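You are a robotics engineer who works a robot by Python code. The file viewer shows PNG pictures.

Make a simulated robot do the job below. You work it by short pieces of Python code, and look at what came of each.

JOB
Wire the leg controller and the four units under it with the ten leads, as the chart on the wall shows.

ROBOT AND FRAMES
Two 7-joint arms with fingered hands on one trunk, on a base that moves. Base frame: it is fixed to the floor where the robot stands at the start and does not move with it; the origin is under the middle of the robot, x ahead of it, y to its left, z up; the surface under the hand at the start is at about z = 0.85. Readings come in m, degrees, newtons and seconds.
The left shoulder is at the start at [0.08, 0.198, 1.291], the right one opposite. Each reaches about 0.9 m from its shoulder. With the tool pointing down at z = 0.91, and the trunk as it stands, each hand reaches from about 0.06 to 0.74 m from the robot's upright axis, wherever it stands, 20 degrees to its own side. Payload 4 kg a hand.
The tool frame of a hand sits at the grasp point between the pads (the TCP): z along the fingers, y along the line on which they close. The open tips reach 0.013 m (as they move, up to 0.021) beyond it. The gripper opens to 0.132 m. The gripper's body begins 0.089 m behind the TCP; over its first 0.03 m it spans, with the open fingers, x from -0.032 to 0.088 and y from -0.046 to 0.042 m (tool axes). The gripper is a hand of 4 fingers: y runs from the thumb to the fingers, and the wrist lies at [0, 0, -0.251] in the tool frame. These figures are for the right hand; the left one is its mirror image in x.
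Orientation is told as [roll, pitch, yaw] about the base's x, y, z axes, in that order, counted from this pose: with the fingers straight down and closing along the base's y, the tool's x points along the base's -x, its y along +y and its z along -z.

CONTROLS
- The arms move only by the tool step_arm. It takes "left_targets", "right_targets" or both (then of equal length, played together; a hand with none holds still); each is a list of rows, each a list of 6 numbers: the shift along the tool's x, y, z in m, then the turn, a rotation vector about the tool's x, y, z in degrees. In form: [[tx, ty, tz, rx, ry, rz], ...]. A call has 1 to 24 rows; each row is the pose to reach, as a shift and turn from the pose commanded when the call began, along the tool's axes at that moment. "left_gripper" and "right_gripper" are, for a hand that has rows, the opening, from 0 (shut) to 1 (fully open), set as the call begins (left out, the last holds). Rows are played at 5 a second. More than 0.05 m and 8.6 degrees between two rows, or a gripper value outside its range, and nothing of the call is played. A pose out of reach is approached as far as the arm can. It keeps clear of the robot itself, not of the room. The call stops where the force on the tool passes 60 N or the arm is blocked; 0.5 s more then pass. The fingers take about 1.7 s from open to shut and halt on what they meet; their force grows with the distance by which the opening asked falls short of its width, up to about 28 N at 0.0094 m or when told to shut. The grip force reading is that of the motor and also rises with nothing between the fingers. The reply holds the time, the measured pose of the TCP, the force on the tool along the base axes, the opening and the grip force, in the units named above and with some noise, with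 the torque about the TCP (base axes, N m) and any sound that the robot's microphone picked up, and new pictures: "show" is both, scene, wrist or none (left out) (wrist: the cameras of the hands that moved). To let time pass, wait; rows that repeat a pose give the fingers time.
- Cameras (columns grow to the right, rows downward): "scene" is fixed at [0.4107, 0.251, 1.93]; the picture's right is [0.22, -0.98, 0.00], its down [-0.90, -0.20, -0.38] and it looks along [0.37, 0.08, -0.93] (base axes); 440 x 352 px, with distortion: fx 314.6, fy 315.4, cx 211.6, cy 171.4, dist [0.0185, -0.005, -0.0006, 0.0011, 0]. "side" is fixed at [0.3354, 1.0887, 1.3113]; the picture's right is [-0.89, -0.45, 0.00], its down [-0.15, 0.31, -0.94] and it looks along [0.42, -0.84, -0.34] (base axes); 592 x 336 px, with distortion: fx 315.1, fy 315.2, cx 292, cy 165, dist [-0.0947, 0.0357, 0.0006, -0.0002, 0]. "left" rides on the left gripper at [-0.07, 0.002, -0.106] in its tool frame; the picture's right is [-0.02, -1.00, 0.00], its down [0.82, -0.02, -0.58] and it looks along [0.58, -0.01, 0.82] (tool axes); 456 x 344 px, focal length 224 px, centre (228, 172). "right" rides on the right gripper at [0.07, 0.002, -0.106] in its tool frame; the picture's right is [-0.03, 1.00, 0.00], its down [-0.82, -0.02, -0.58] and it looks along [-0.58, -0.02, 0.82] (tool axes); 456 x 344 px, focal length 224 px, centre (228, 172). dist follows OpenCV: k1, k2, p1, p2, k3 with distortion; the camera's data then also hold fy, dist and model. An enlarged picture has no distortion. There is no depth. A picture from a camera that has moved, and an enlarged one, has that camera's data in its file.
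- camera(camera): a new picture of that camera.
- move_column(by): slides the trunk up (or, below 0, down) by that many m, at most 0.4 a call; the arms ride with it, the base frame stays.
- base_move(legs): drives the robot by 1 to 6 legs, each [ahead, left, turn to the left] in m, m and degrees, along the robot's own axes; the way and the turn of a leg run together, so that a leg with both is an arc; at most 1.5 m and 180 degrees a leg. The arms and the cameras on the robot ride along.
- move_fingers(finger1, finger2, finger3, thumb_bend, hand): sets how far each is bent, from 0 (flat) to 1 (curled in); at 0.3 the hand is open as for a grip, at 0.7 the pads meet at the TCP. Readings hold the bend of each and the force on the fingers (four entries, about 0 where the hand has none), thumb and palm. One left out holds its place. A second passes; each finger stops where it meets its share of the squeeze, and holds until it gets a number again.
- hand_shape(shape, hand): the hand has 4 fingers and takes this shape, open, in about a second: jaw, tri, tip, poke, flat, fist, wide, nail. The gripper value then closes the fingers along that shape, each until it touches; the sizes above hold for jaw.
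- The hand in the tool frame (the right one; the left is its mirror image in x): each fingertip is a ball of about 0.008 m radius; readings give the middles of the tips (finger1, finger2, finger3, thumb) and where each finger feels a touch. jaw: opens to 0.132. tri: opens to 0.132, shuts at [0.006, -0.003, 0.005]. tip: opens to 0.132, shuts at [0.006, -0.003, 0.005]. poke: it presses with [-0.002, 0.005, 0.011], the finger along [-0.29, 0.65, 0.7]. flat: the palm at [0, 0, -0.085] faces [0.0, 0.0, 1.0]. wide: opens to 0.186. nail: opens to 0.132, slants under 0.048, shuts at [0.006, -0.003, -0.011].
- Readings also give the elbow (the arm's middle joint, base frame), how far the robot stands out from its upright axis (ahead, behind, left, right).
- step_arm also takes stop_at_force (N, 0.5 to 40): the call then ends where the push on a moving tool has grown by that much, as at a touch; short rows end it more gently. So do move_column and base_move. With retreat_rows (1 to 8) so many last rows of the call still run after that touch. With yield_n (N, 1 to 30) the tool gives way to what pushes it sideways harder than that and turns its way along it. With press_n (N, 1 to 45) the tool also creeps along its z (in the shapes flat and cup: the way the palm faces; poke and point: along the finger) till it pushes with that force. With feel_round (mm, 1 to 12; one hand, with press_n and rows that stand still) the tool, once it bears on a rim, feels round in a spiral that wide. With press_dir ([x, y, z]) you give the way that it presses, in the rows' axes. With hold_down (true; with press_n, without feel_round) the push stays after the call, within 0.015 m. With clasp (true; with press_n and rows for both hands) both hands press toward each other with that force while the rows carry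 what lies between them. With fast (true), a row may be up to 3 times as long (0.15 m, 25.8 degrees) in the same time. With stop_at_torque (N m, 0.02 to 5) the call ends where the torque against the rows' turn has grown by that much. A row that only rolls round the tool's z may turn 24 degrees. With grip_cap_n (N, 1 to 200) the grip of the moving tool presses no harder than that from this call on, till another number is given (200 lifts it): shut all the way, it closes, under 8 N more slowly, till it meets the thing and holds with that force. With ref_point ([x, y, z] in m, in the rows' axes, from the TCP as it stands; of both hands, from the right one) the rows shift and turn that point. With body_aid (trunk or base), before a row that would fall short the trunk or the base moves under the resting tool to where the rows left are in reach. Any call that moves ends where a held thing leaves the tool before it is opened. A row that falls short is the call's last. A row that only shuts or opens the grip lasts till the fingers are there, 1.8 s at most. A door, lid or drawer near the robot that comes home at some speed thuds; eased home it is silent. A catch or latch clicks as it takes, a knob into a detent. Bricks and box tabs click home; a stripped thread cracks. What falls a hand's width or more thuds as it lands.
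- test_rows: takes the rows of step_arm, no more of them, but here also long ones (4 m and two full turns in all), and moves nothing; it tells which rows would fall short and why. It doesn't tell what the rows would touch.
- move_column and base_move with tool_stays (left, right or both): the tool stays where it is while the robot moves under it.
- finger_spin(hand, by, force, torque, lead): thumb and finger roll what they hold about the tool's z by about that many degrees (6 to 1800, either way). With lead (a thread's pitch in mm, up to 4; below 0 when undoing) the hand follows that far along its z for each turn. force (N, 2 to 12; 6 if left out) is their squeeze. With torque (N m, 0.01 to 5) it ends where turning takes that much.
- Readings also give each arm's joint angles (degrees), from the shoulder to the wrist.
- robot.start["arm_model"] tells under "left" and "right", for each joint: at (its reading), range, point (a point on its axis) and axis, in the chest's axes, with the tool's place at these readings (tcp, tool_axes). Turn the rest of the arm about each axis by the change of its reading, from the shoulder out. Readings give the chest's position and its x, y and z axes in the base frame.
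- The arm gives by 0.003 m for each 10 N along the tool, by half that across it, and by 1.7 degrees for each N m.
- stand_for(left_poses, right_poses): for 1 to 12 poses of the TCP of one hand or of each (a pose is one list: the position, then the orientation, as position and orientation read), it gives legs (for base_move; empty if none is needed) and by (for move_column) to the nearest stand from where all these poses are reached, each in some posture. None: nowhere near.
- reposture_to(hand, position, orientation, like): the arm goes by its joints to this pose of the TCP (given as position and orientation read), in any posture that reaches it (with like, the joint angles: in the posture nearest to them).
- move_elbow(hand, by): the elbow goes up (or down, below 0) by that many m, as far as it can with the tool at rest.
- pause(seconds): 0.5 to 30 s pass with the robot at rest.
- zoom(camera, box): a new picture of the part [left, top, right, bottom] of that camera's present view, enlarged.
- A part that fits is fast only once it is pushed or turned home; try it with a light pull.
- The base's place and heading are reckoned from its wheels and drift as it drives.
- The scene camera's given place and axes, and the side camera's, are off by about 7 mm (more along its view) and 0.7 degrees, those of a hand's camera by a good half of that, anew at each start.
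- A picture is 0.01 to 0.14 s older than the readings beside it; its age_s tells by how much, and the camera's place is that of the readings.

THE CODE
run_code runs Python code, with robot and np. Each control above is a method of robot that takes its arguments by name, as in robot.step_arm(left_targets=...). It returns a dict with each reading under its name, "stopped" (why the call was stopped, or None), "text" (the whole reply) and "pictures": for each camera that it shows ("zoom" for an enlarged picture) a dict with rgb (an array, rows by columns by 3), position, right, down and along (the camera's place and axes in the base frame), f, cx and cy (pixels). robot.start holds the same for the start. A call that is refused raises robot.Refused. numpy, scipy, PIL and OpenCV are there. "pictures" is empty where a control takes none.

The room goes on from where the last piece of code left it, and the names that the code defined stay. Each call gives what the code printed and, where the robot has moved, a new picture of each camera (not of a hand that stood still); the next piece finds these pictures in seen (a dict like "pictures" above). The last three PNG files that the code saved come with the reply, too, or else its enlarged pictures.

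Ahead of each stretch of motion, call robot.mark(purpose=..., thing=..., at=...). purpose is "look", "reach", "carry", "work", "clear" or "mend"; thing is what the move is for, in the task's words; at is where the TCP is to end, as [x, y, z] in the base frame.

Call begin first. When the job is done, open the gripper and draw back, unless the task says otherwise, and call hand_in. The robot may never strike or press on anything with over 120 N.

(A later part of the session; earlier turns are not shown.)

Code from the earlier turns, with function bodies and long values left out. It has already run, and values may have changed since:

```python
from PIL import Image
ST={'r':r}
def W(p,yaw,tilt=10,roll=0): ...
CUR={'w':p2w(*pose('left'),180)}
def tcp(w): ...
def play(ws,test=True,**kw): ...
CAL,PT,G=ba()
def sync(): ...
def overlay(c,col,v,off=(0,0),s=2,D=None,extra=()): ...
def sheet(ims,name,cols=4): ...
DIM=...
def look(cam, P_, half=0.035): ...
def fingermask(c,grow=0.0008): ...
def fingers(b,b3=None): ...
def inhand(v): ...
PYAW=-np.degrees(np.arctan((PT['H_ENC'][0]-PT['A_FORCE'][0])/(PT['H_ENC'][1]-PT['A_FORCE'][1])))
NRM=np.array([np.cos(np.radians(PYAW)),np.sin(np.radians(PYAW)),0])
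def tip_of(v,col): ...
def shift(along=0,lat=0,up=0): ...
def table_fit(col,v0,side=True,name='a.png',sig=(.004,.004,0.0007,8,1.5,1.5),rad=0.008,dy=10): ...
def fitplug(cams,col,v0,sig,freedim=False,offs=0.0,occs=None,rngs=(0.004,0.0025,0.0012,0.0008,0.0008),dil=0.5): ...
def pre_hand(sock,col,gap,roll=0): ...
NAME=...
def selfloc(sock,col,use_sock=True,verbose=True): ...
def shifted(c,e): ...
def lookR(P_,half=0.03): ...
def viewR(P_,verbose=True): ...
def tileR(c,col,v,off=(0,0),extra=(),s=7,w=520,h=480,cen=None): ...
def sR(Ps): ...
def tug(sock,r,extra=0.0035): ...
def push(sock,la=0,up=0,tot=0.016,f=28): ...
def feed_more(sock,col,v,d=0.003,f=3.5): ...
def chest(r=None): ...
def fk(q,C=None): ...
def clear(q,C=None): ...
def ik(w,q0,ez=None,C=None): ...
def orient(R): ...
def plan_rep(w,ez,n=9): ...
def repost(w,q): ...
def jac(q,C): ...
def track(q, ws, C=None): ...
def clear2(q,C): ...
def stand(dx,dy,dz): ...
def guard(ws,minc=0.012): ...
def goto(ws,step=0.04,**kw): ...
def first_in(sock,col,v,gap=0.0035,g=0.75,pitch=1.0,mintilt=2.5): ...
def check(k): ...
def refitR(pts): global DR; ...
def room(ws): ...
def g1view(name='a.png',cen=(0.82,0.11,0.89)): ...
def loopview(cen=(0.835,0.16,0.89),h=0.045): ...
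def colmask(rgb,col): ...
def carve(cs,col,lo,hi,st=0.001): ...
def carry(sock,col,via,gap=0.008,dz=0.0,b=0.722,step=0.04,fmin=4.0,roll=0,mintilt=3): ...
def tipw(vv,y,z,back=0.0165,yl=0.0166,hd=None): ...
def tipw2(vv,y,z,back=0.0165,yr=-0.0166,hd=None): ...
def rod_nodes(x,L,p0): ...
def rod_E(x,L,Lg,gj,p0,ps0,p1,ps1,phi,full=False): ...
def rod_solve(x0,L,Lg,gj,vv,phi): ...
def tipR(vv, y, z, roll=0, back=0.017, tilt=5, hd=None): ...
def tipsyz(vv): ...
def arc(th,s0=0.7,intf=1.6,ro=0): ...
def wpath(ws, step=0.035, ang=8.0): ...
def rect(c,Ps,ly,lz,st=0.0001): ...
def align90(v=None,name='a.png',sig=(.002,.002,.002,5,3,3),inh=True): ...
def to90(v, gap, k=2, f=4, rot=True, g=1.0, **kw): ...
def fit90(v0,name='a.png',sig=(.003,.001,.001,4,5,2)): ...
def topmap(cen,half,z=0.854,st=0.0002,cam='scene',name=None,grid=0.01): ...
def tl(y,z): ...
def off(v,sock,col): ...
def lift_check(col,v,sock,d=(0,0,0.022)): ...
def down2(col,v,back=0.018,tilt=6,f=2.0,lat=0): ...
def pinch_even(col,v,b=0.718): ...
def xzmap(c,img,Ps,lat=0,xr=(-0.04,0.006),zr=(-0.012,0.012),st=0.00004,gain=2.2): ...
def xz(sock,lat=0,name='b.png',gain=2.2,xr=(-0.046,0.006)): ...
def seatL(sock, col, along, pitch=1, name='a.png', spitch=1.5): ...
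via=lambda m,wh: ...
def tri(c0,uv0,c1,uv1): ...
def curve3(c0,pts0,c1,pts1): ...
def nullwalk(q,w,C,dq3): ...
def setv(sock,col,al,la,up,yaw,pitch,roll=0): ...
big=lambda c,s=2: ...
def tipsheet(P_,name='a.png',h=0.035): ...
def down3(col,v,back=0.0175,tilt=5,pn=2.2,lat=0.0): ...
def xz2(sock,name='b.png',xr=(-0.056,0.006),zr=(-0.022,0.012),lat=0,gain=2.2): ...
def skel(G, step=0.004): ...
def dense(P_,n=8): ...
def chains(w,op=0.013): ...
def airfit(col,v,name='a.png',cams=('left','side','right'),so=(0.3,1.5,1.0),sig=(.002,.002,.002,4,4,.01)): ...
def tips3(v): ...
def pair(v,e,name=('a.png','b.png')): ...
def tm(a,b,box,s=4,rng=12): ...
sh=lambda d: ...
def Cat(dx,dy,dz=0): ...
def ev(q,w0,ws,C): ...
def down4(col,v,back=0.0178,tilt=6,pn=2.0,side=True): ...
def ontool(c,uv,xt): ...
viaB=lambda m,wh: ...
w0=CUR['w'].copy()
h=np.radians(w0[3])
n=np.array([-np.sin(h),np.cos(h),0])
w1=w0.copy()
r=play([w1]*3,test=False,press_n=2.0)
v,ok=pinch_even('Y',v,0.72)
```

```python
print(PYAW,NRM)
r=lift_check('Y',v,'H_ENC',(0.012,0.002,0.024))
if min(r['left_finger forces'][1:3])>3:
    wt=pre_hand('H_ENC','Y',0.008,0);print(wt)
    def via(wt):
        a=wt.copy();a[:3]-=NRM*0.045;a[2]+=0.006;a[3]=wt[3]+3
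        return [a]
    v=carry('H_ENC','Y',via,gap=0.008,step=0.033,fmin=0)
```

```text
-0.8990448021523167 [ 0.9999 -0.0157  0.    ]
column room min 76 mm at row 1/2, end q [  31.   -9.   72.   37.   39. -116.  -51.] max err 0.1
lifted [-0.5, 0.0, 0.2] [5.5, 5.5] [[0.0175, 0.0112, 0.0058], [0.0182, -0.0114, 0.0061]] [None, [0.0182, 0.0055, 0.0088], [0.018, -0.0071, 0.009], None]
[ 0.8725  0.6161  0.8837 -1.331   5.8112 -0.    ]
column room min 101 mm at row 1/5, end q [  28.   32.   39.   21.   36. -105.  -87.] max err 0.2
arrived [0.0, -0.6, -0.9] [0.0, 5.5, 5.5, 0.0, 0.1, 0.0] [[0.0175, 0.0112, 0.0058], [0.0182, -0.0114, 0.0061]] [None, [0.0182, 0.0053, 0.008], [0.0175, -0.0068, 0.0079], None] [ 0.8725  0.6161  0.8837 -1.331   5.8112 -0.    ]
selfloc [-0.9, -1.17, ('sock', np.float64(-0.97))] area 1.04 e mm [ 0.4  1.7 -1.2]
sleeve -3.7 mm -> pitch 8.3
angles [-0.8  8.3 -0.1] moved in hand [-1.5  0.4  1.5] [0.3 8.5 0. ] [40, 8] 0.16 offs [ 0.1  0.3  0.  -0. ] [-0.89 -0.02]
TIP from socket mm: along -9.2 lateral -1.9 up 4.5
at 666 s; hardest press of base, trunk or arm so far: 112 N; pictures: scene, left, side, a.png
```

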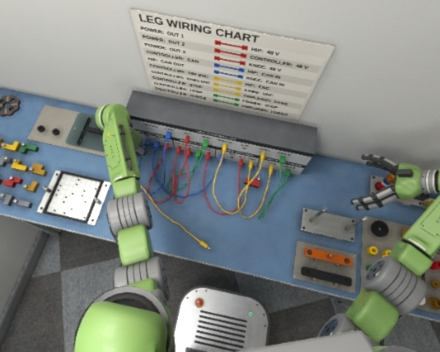

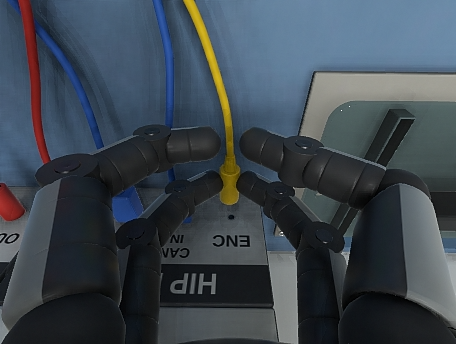

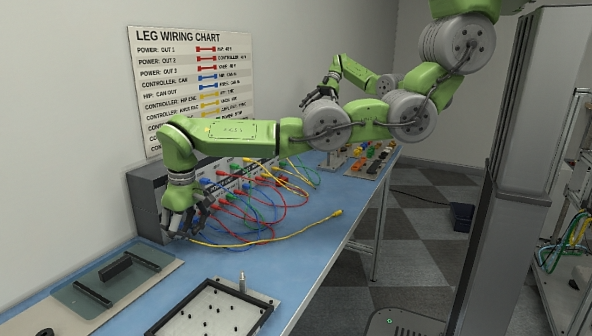

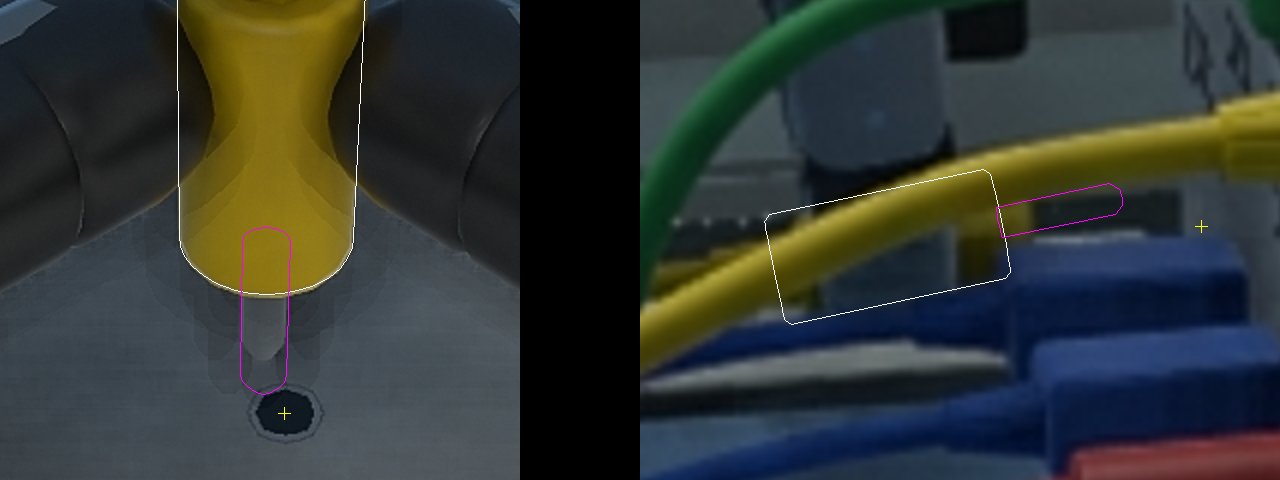

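```python
c=look('side',PT['H_ENC']-NRM*0.02,0.04);c2=look('left',PT['H_ENC']-NRM*0.02,0.035);c3=viewR(PT['H_ENC'],False)
sheet([c['rgb'],c2['rgb']],'a.png') if False else None
print(DIM['Y'])
```

```text
    fingers(opening or (0.63 if DIM[col]['box'] else 0.645)); v=seat(sock,col,v,side,name='b.png')
    if (v[:3]-PT[sock])@NRM<-DIM[col]['nl']+0.001 or abs(v[4])>16 or abs((v[:3]-PT[sock])@LAT)>0.0035: print('NOT SAFE'); return None,v
    r=sleeve_press(sock,col,v,extra=extra)
    v=seat(sock,col,None,side,depth=0.0005)
    return r,v

{'L': 0.0257, 'W': 0.0126, 'H': 0.0126, 'nl': 0.014, 'nw': 0.0035, 'nh': 0.0035, 'box': False}
at 666 s; hardest press of base, trunk or arm so far: 112 N; pictures: 6207_zoom.png, 6210_zoom.png, 6212_zoom.png
```

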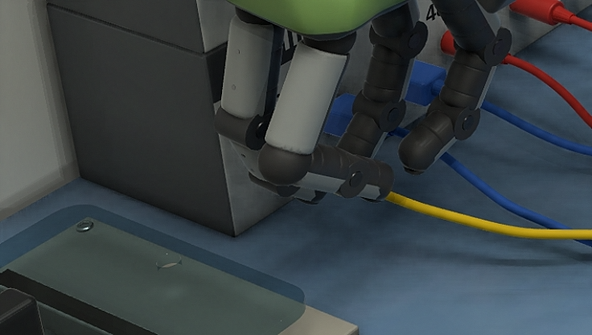

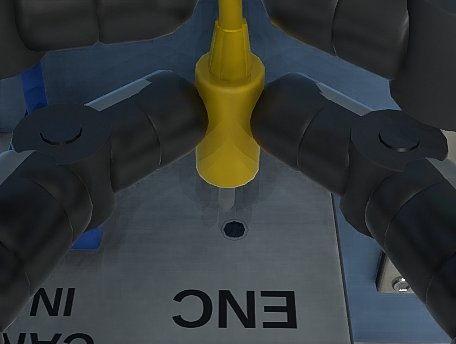

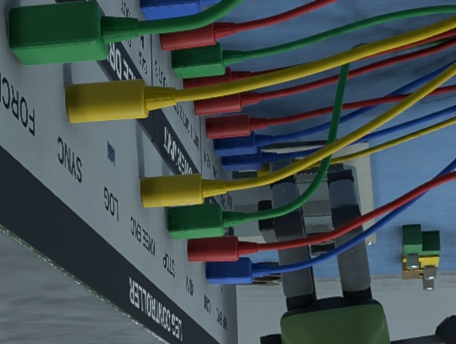

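```python
wt=np.array([0.8725,0.6161,0.8837,-1.331,5.8112,0]);m=sync();print(m,(m-wt)[:3]*1e3)
Ps=PT['H_ENC'];e=selfloc('H_ENC','Y')
vp=np.r_[Ps-NRM*(0.008+0.014)+(m-wt)[:3]-e,PYAW+(m[3]-wt[3]),1.0+(m[4]-wt[4]),0];print(vp)
cen=(vp[:3]+Ps)/2-NRM*0.008
c0=look('left',cen,0.03);cs=[shifted(c0,e)]
x,ne,me=fitplug(cs,'Y',vp,np.array([.0015,.0015,.0007,3,4,.01]),False,[0.01],occs=[fingermask(c0)],rngs=(0.003,0.0015,0.001,0.001))
print(x[:6],ne,me,((x[:3]-vp[:3])*1e3).round(1),(tip_of(x[:6],'Y')-Ps)*1e3)
sheet([overlay(cs[0],'Y',vp,[0,0],s=2,extra=[(Ps,'yellow')]),overlay(cs[0],'Y',x[:6],x[9:11],s=2,extra=[(Ps,'yellow')])],'a.png')
xz('H_ENC',lat=-0.001,xr=(-0.062,0.006))
```

```text
[ 0.8733  0.6155  0.8835 -1.5459  5.5926 -0.2193] [ 0.7706 -0.5502 -0.1968]
selfloc [-0.9, -1.17, ('sock', np.float64(-0.97))] area 1.04 e mm [ 0.4  1.7 -1.2]
[ 0.8896  0.6148  0.8821 -1.1139  0.7814  0.    ]
[ 0.8893  0.6151  0.8822 -0.8809  2.5184 -0.    ] [55] 0.22361618190492838 [-0.3  0.4  0.1] [-7.9546 -1.7477  1.662 ]
at 666 s; hardest press of base, trunk or arm so far: 112 N; pictures: a.png, b.png
```

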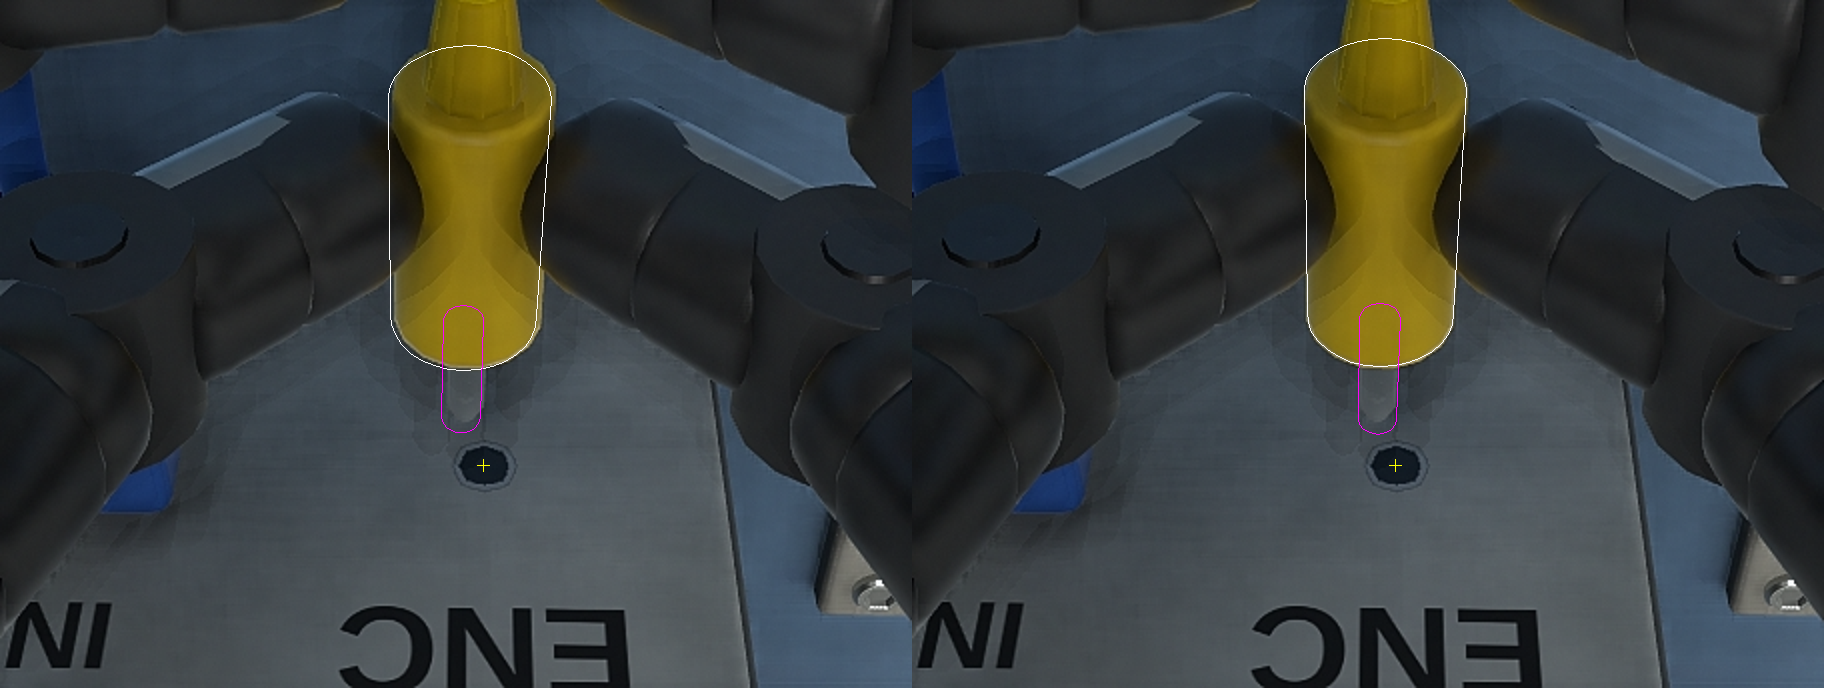

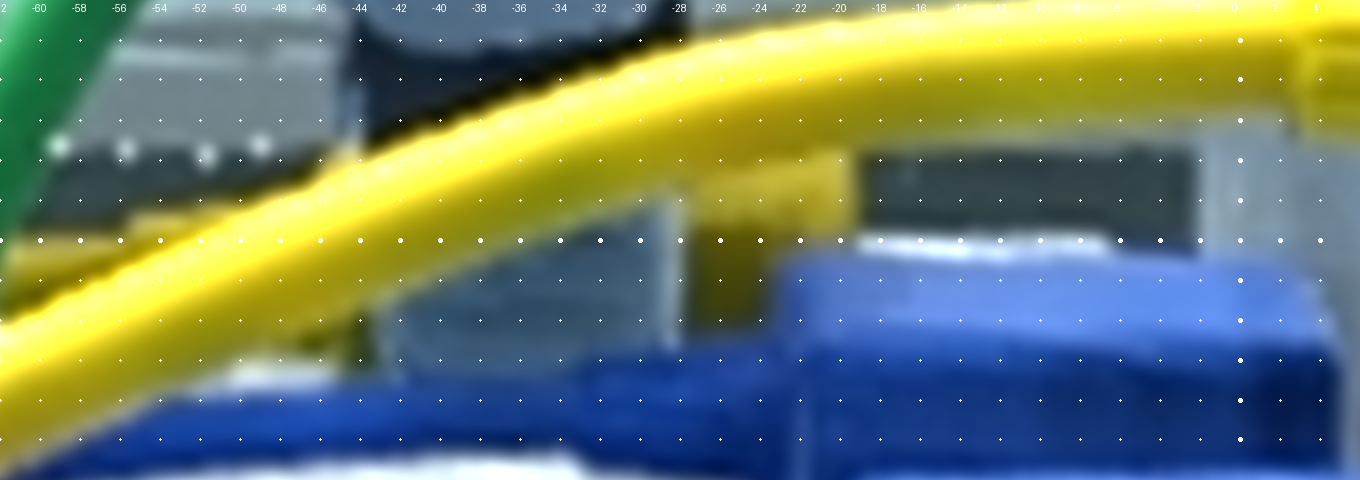

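```python
print({k:PT[k].round(4) for k in PT})
c1=viewR(Ps,False);print(c1['position'])
acc=np.mean([lookR(Ps)['rgb'].astype(float) for _ in range(4)],0)
c1b=dict(c1);c1b['rgb']=np.clip(acc*1.8,0,255).astype(np.uint8)
sheet([tileR(c1b,'B',np.r_[PT['H_IN'],PYAW,0,0],[0,0],[(PT['H_IN'],'yellow'),(Ps,'red')],s=sR(Ps),w=640,cen=PT['H_IN']-NRM*0.012),tileR(c1b,'B',np.r_[PT['H_OUT'],PYAW,0,0],[0,0],[(PT['H_OUT'],'yellow')],s=sR(Ps),w=640,cen=PT['H_OUT']-NRM*0.012)],'a.png')
```

```text
{'C_HIPENC': array([0.9102, 0.5521, 0.9713]), 'C_CAN': array([0.9092, 0.4862, 0.9713]), 'C_48': array([0.9081, 0.4202, 0.9713]), 'C_STOP': array([0.9071, 0.3543, 0.9713]), 'C_KNEEENC': array([0.9061, 0.2882, 0.9713]), 'C_LOG': array([0.905 , 0.2222, 0.9713]), 'C_SYNC': array([0.904 , 0.1563, 0.9713]), 'C_FORCE': array([0.903 , 0.0903, 0.9713]), 'H_ENC': array([0.9112, 0.6167, 0.8812]), 'H_IN': array([0.9106, 0.5797, 0.8812]), 'H_OUT': array([0.9101, 0.5427, 0.8812]), 'H_48': array([0.9095, 0.5056, 0.8812]), 'P_1': array([0.9087, 0.4566, 0.8812]), 'P_2': array([0.9081, 0.4196, 0.8812]), 'P_STOP': array([0.9076, 0.3828, 0.8812]), 'P_3': array([0.907 , 0.3458, 0.8812]), 'K_IN': array([0.9062, 0.2968, 0.8812]), 'K_OUT': array([0.9056, 0.2599, 0.8812]), 'K_48': array([0.905 , 0.2229, 0.8812]), 'K_ENC': array([0.9045, 0.1859, 0.8812]), 'A_SYNC': array([0.9033, 0.1113, 0.8812]), 'A_FORCE': array([0.9023, 0.0513, 0.8812]), 'B1L_topFL': array([0.7291, 0.5451, 0.8628]), 'B1L_topFR': array([0.7131, 0.5448, 0.8624]), 'G1L_topFL': array([0.8845, 0.4913, 0.8629]), 'G1L_topFR': array([0.8682, 0.4908, 0.862 ]), 'G2L_topFL': array([0.7912, 0.6722, 0.8624]), 'G2L_topFR': array([0.7753, 0.6721, 0.862 ]), 'R1L_tip': array([0.8132, 0.4848, 0.8568]), 'R2L_tip': array([0.7571, 0.5244, 0.8571]), 'R3L_tip': array([0.6424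, 0.5099, 0.8569]), 'Y1L_tip': array([0.6876, 0.5325, 0.8569]), 'Y2L_tip': array([0.662 , 0.592 , 0.8569]), 'Y3L_tip': array([0.5567, 0.6342, 0.8573]), 'peg': array([0.8447, 0.1493, 0.8835])}
[ 0.7967 -0.2641  1.1065]
at 666 s; hardest press of base, trunk or arm so far: 112 N; pictures: a.png
```

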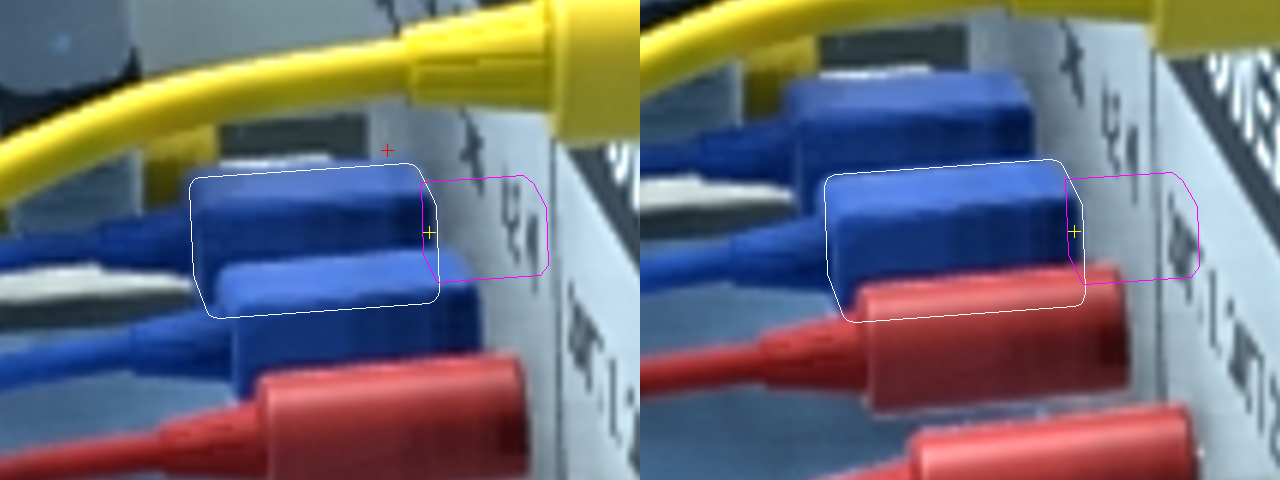

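```python
m=sync();s=shift(0.003,0.0017,0.0012)
robot.mark(purpose='work',thing='plug into '+NAME['H_ENC'],at=tcp(m+s))
m0=m.copy()
r=play([m+s*0.6,m+s],test=False,stop_at_force=3.5);print(r['left_contact_force'],r['left_finger forces'][1:3],((CUR['m']-m)[:3]*1e3).round(1))
c0=look('left',Ps-NRM*0.008,0.018);Image.fromarray(np.clip(c0['rgb']*1.6,0,255).astype(np.uint8)).resize((912,688),Image.LANCZOS).save('a.png')
xz('H_ENC',lat=0,xr=(-0.056,0.006))
```

```text
[-0.6, 0.0, 0.6] [5.4, 5.3] [3.3 0.4 1.8]
at 667 s; hardest press of base, trunk or arm so far: 112 N; pictures: scene, left, side, a.png, b.png
```

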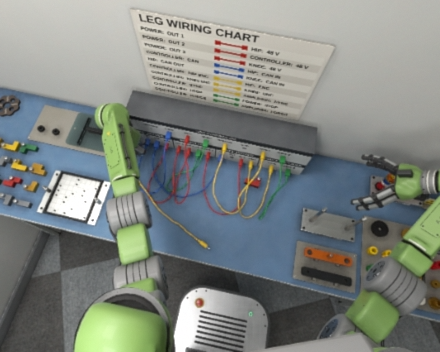

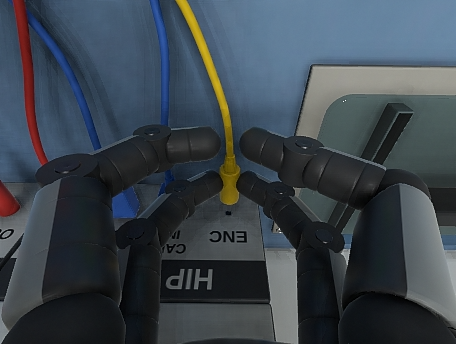

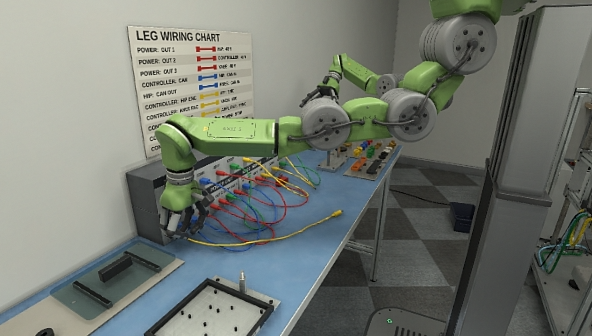

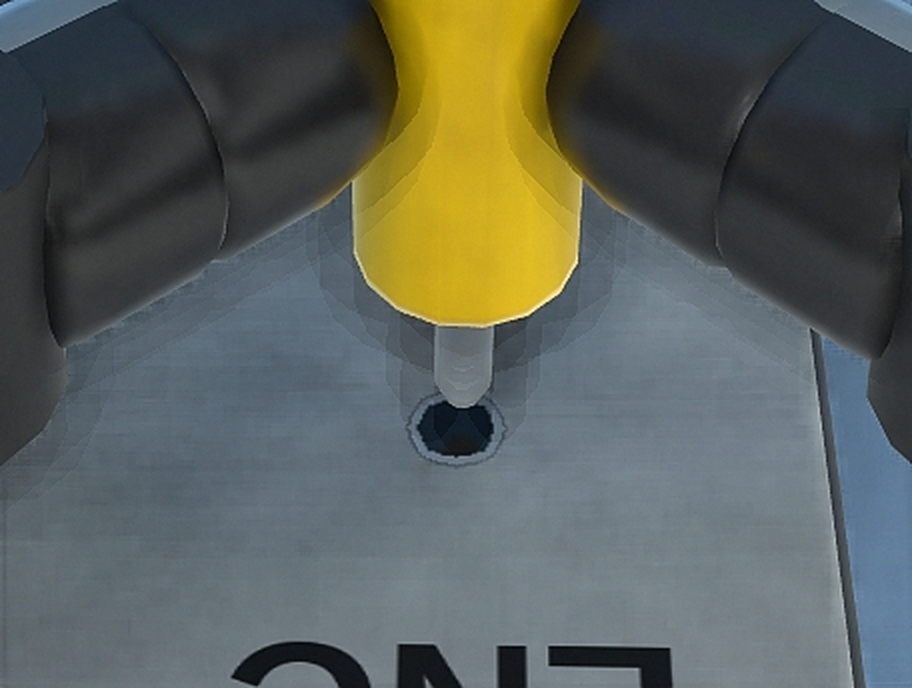

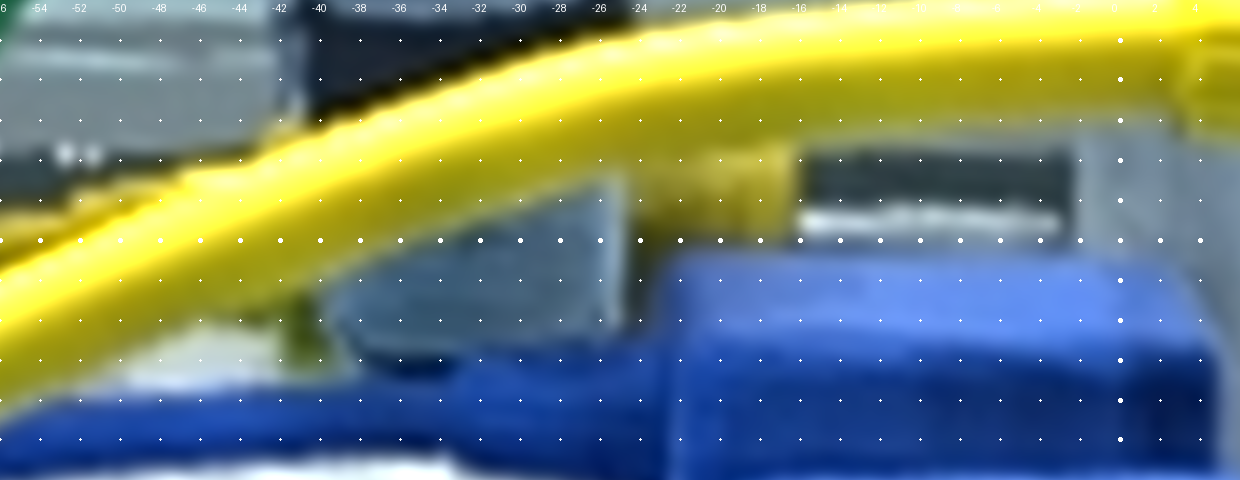

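```python
m=sync();la,up=-0.0003,0.0003
robot.mark(purpose='work',thing='plug into '+NAME['H_ENC'],at=tcp(m+shift(0.01,la,up)))
r=play([m+shift(d,la,up) for d in (0.0015,0.0045,0.0075,0.0098)],test=False,stop_at_force=4);print(r['left_contact_force'],r['left_finger forces'][1:3],((CUR['m']-m)[:3]*1e3).round(1),r['left_touch'])
c0=look('left',Ps-NRM*0.012,0.024);Image.fromarray(np.clip(c0['rgb']*1.6,0,255).astype(np.uint8)).resize((912,688),Image.LANCZOS).save('a.png')
xz('H_ENC',lat=0,xr=(-0.056,0.006))
```

```text
[-3.0, 0.3, 0.3] [5.6, 5.6] [ 7.   1.8 -1. ] [None, [0.0181, 0.0052, 0.0085], [0.0189, -0.0067, 0.0085], None]
at 668 s; hardest press of base, trunk or arm so far: 112 N; pictures: scene, left, side, a.png, b.png
```

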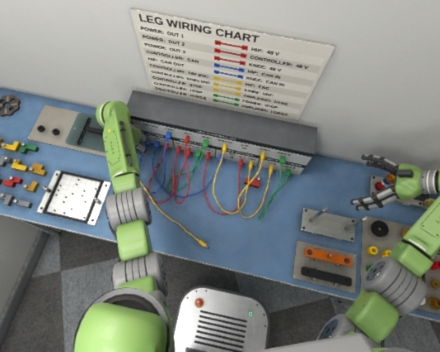

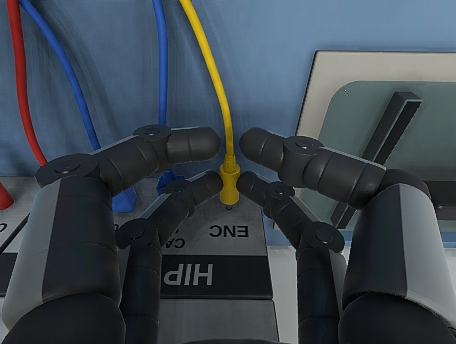

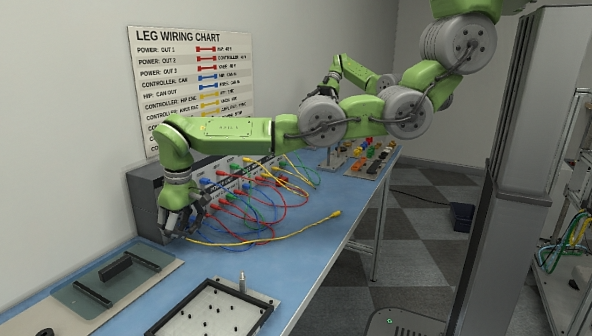

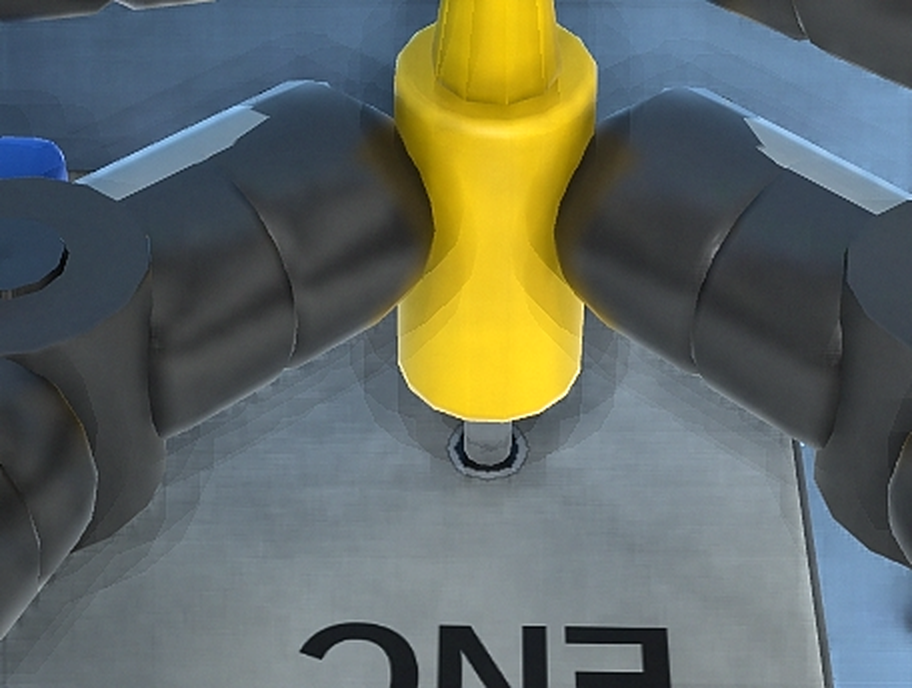

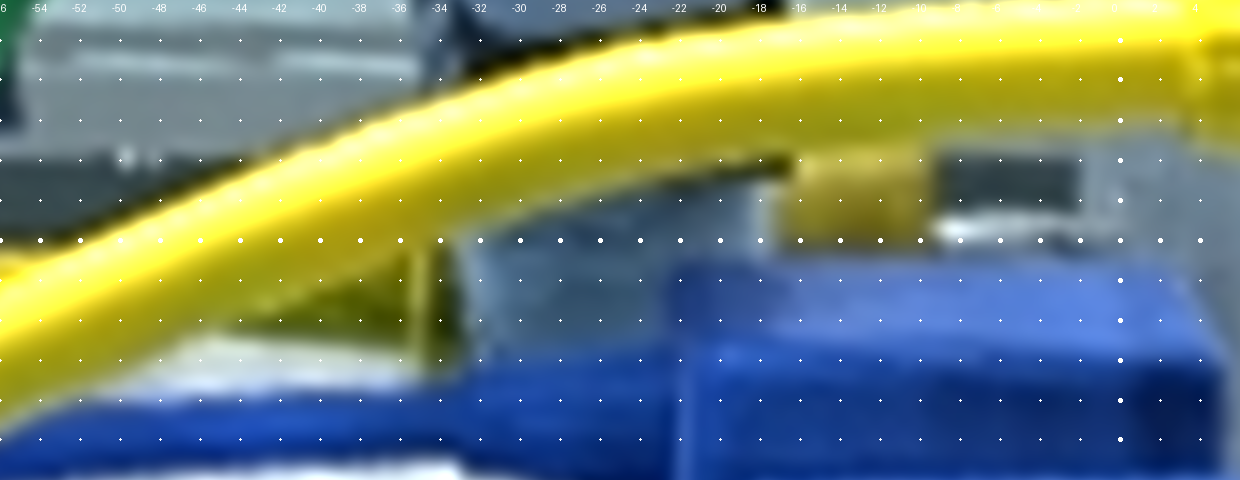

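```python
print(CUR['w'],CUR['m'])
m=sync();print(m)
robot.mark(purpose='work',thing='plug into '+NAME['H_ENC'],at=tcp(m+shift(0.0025,0,0.001)))
r=play([m+shift(0.0005,0,0.0011),m+shift(0.0022,0,0.0013)],test=False,stop_at_force=2.0);print(r['left_contact_force'],r['left_finger forces'][1:3],((CUR['m']-m)[:3]*1e3).round(1),r['left_touch'])
c0=look('left',Ps-NRM*0.012,0.024);Image.fromarray(np.clip(c0['rgb']*1.6,0,255).astype(np.uint8)).resize((912,688),Image.LANCZOS).save('a.png')
xz('H_ENC',lat=0,xr=(-0.056,0.006))
```

```text
[ 0.8864  0.6155  0.8856 -1.4242  5.7159 -0.1184] [ 0.8836  0.6178  0.8843 -1.3661  5.6739 -0.148 ]
[ 0.8836  0.6178  0.8843 -1.3661  5.6739 -0.148 ]
[-5.4, 0.6, -0.5] [5.5, 5.8] [ 2.4 -1.3  1.8] [None, [0.0182, 0.0038, 0.0073], [0.0174, -0.0066, 0.0078], None]
at 669 s; hardest press of base, trunk or arm so far: 112 N; pictures: scene, side, a.png, b.png
```

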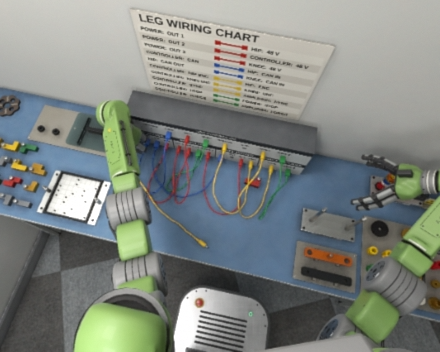

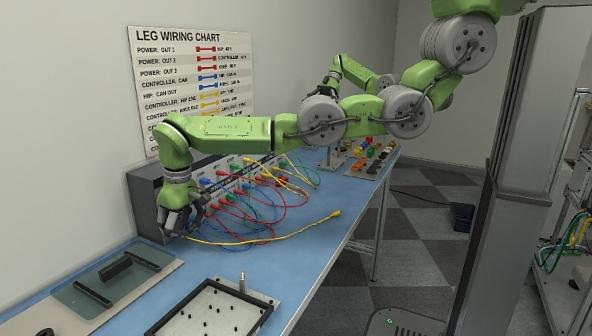

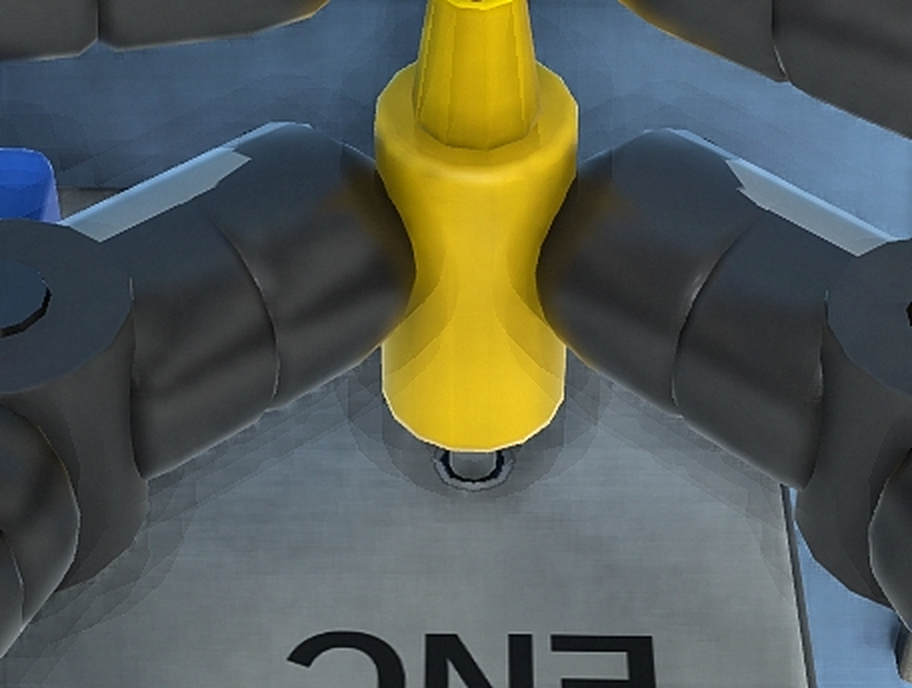

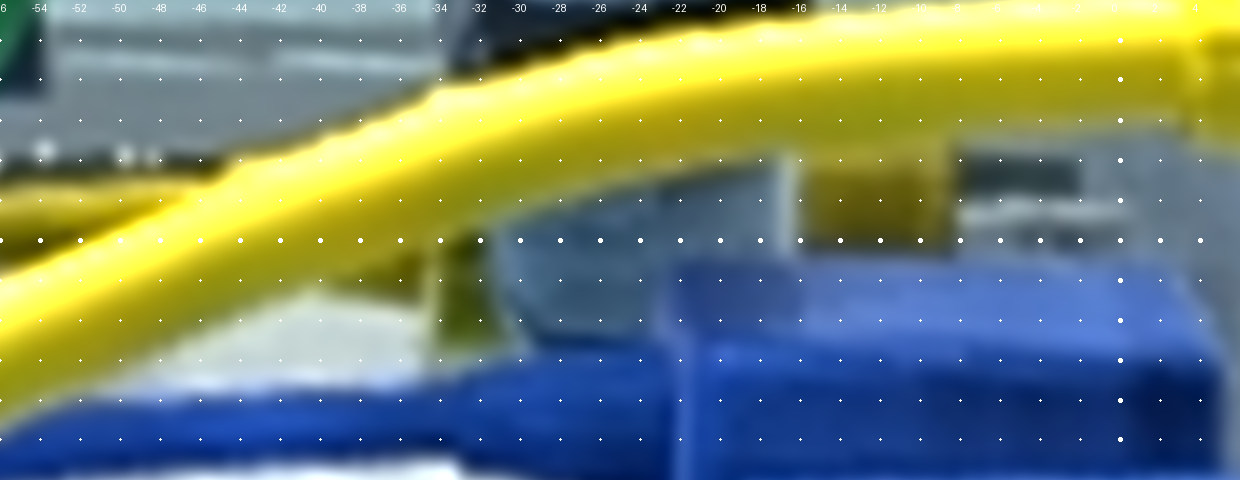

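```python
robot.mark(purpose='work',thing='press plug home in '+NAME['H_ENC'],at=tcp(W(Ps-NRM*0.033,PYAW,6)))
mA=sync();r=fingers(0.652);print(r['left_contact_force'],r['left_finger forces'],r['left_fingertips'][1:3],r['left_touch']);mB=sync();print(mA,mB)
e=selfloc('H_ENC','Y',False,True)
c0=look('left',Ps-NRM*0.022,0.032);cs=[shifted(c0,e)]
x,ne,me=fitplug(cs,'Y',np.r_[Ps-NRM*0.0083,PYAW,1,0],np.array([.002,.002,.001,3,5,.01]),False,[0.01],occs=[fingermask(c0)],rngs=(0.003,0.0015,0.001,0.001))
print(x[:6],ne,me,(x[:3]-Ps)*1e3)
sheet([overlay(cs[0],'Y',x[:6],x[9:11],s=2,extra=[(Ps,'yellow')])],'a.png')
xz('H_ENC',lat=0,xr=(-0.056,0.006))
```

```text
Traceback (most recent call last):
  File "code423", line 2, in <module>
    mA=sync();r=fingers(0.652);print(r['left_contact_force'],r['left_finger forces'],r['left_fingertips'][1:3],r['left_touch']);mB=sync();print(mA,mB)
                                                                                                               ~^^^^^^^^^^^^^^
KeyError: 'left_touch'
at 670 s; hardest press of base, trunk or arm so far: 112 N; pictures: scene, side
```

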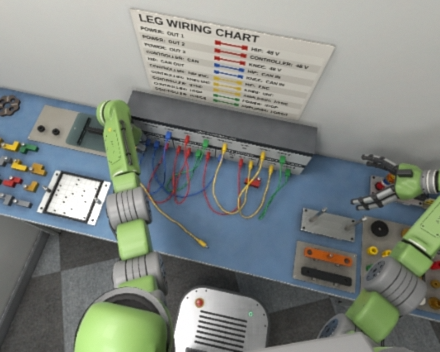

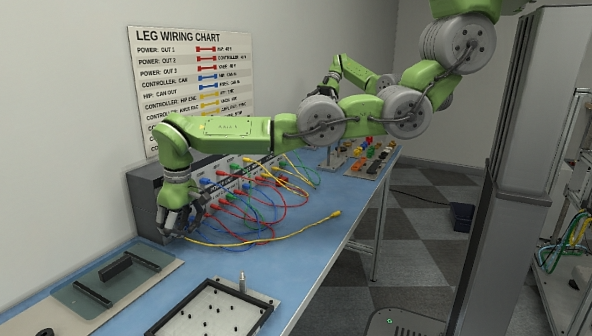

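```python
r=ST['r'];print(r['left_contact_force'],r['left_finger forces'],r['left_fingertips'][1:3]);mB=sync();print(mA,mB)
e=selfloc('H_ENC','Y',False,True)
c0=look('left',Ps-NRM*0.022,0.032);cs=[shifted(c0,e)]
x,ne,me=fitplug(cs,'Y',np.r_[Ps-NRM*0.0083,PYAW,1,0],np.array([.002,.002,.001,3,5,.01]),False,[0.01],occs=[fingermask(c0)],rngs=(0.003,0.0015,0.001,0.001))
print(x[:6],ne,me,(x[:3]-Ps)*1e3)
sheet([overlay(cs[0],'Y',x[:6],x[9:11],s=2,extra=[(Ps,'yellow')])],'a.png')
xz('H_ENC',lat=0,xr=(-0.056,0.006))
```

```text
[-0.3, -0.4, -0.6] [0.0, 0.2, 0.1, 0.1, 0.0, 0.0] [[0.0188, 0.0119, 0.007], [0.0179, -0.0159, 0.005]]
[ 0.886   0.6165  0.8861 -1.3867  5.6483 -0.1778] [ 0.8875  0.617   0.8865 -1.4276  5.6788 -0.1027]
selfloc [0.3, -0.16] area None e mm [ 1.4 -0.  -0.6]
[ 0.9014  0.6188  0.8816  1.1036  6.8829 -0.    ] [79] 0.283137056127662 [-9.8198  2.1558  0.4738]
at 670 s; hardest press of base, trunk or arm so far: 112 N; pictures: a.png, b.png
```

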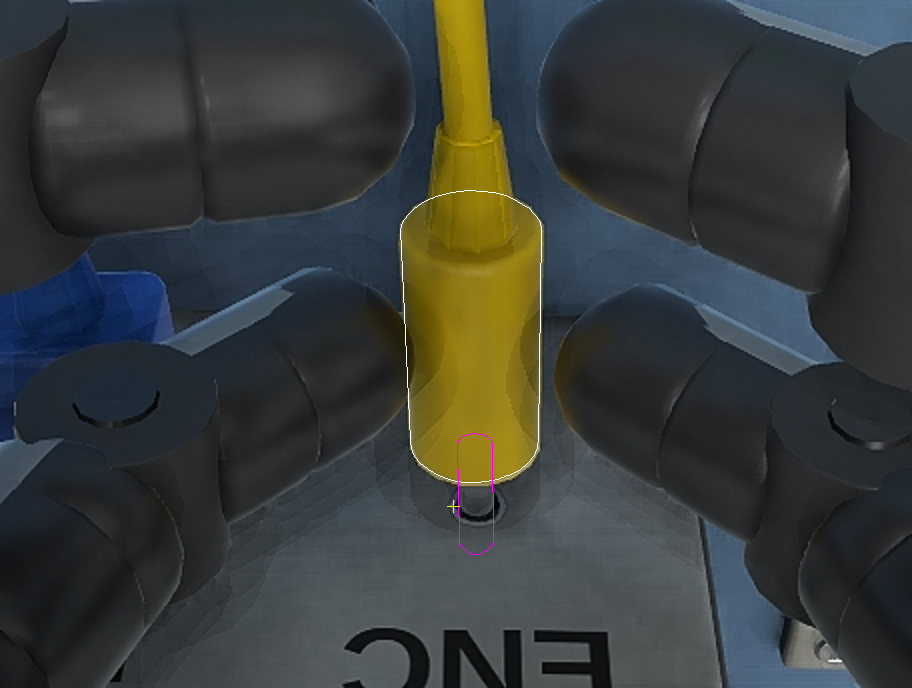

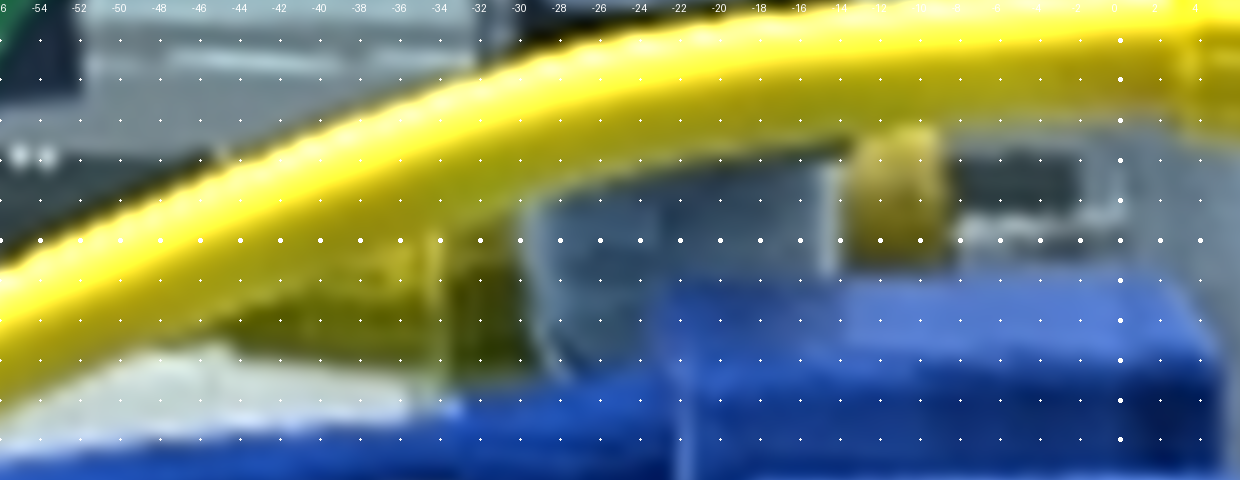

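```python
m=sync();wt=m.copy();wt[:3]=[0.8702,0.6178,0.8780];wt[3]=PYAW;wt[5]=0
a=m.copy();a[:3]+=[-0.0003,0.0003,0.003]
b=m.copy();b[:3]+=[-0.010,0.0005,0.0025]
c=wt.copy();c[0]+=0.0008;c[2]+=0.004
robot.mark(purpose='work',thing='press plug home in '+NAME['H_ENC'],at=tcp(wt+shift(0.008)))
r=play([a,b,c,wt],test=False);print(r['left_contact_force'],r['left_finger forces'],r['left_fingertips'][1:3],r.get('left_touch'),((CUR['m']-wt)[:3]*1e3).round(1))
e=selfloc('H_ENC','Y',False,True)
c0=look('left',Ps-NRM*0.026,0.032);cs=[shifted(c0,e)]
x,ne,me=fitplug(cs,'Y',np.r_[Ps-NRM*0.0083,PYAW,5,0],np.array([.002,.002,.001,3,5,.01]),False,[0.01],occs=[fingermask(c0)],rngs=(0.003,0.0015,0.001,0.001))
print(x[:6],ne,me,(x[:3]-Ps)*1e3)
sheet([overlay(cs[0],'Y',x[:6],x[9:11],s=2,extra=[(Ps,'yellow')])],'a.png')
xz('H_ENC',lat=0,xr=(-0.062,0.006))
```

```text
[0.3, 0.8, 0.0] [0.1, 0.0, 0.1, 0.0, 0.0, 0.0] [[0.0183, 0.0154, 0.0061], [0.0179, -0.0159, 0.005]] None [ 0.1  0.  -1.2]
selfloc [-0.32, -0.7] area None e mm [ 1.2 -0.  -0.9]
[0.9018 0.6189 0.8812 1.487  6.2589 0.    ] [99] 0.13786792858762578 [-9.4257  2.1725  0.0396]
at 671 s; hardest press of base, trunk or arm so far: 112 N; pictures: scene, left, side, a.png, b.png
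```

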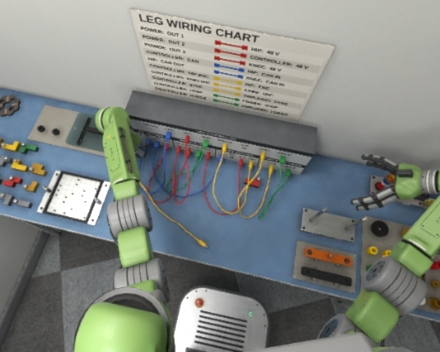

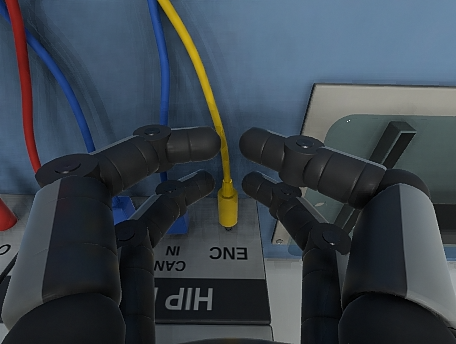

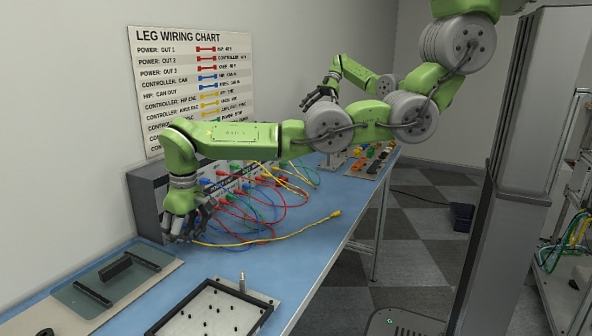

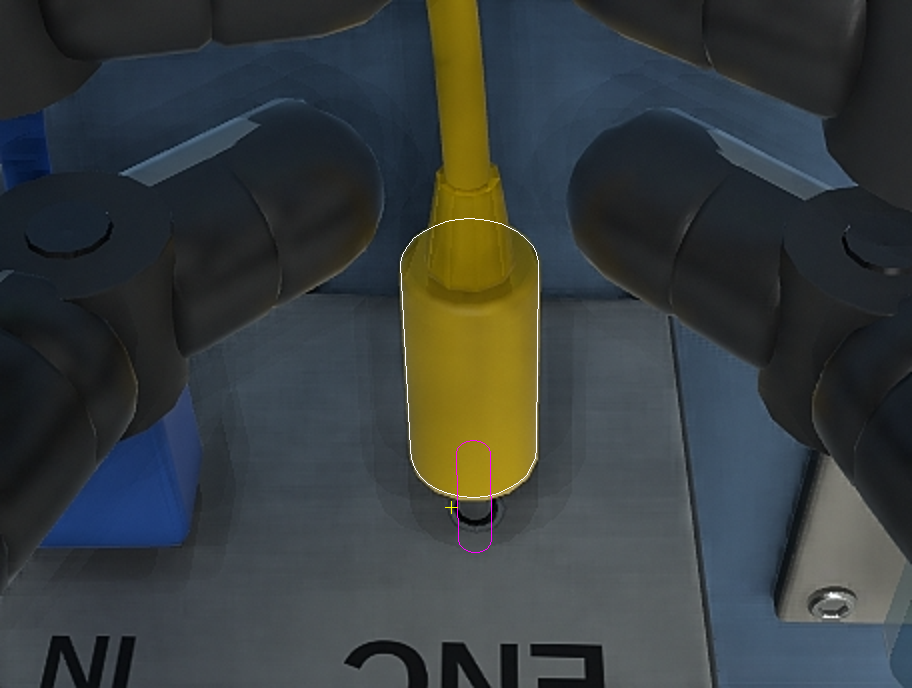

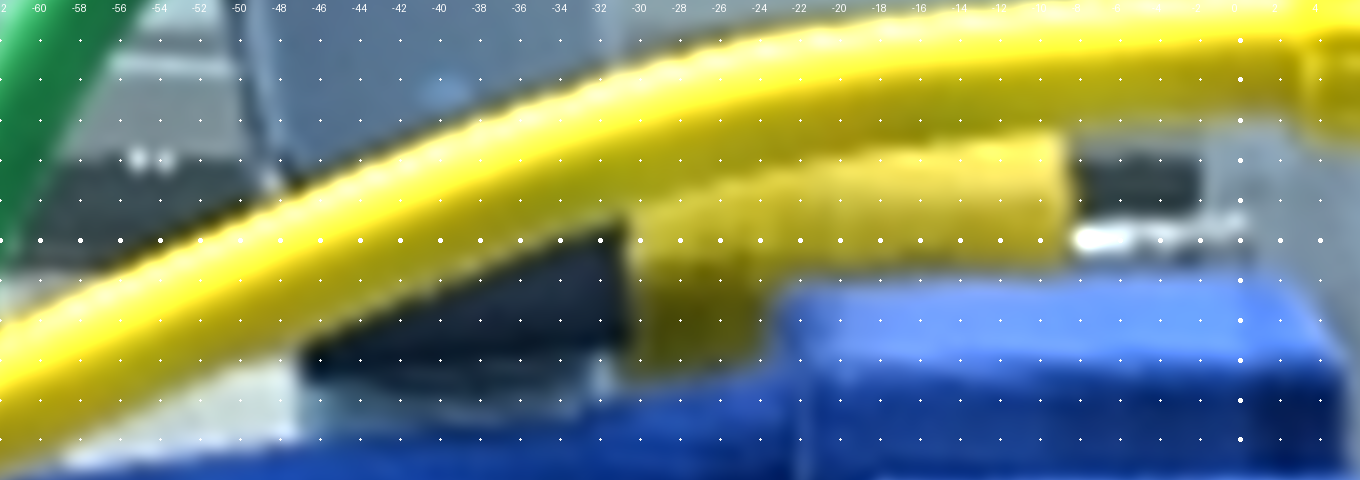

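```python
r=fingers(0.73);ft=r['left_fingertips'];print('sleeve',r['left_finger forces'],r['left_contact_force'],ft[1:3],r.get('left_touch'))
if min(r['left_finger forces'][1:3])>3 and 0.0138<ft[1][1]-ft[2][1]<0.021:
    r=push('H_ENC',0.0009,0.0033,0.0084+0.001+0.009,28);print([l for l in r['text'].split('\n') if 'heard' in l])
    if 'snap' in r['text']: r=tug('H_ENC',r,0.0025)
c0=look('left',Ps-NRM*0.016,0.03);Image.fromarray(np.clip(c0['rgb']*1.6,0,255).astype(np.uint8)).resize((912,688),Image.LANCZOS).save('a.png')
xz('H_ENC',lat=0,xr=(-0.056,0.006))
```

```text
sleeve [0.1, 8.1, 8.1, 0.0, 0.0, 0.0] [-0.9, 0.3, 0.2] [[0.0181, 0.0085, 0.0038], [0.0181, -0.0084, 0.0036]] [None, [0.0188, 0.0024, 0.004], [0.019, -0.0021, 0.0044], None]
t 673.8 stopped: None
   contact_force [-15.6, -1.1, -2.1]
   finger forces [0.1, 12.2, 10.8, 0.1, 0.0, 0.1]
   fingertips [[-0.0182, 0.0126, -0.0106], [0.0181, 0.0085, 0.0038], [0.0181, -0.0084, 0.0036], [-0.0181, -0.012, -0.0109]]
  >> heard: snap
  >> hardest press of base, trunk or arm so far: 112 N
  >> stops so far: 1
moved [10.2  1.3  3. ] asked [18.4  0.6  6.1]
['heard: snap']
pull [-1.7, 0.8, -2.3] [8.2, 9.1] []
at 675 s; hardest press of base, trunk or arm so far: 112 N; pictures: scene, left, side, a.png, b.png
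```

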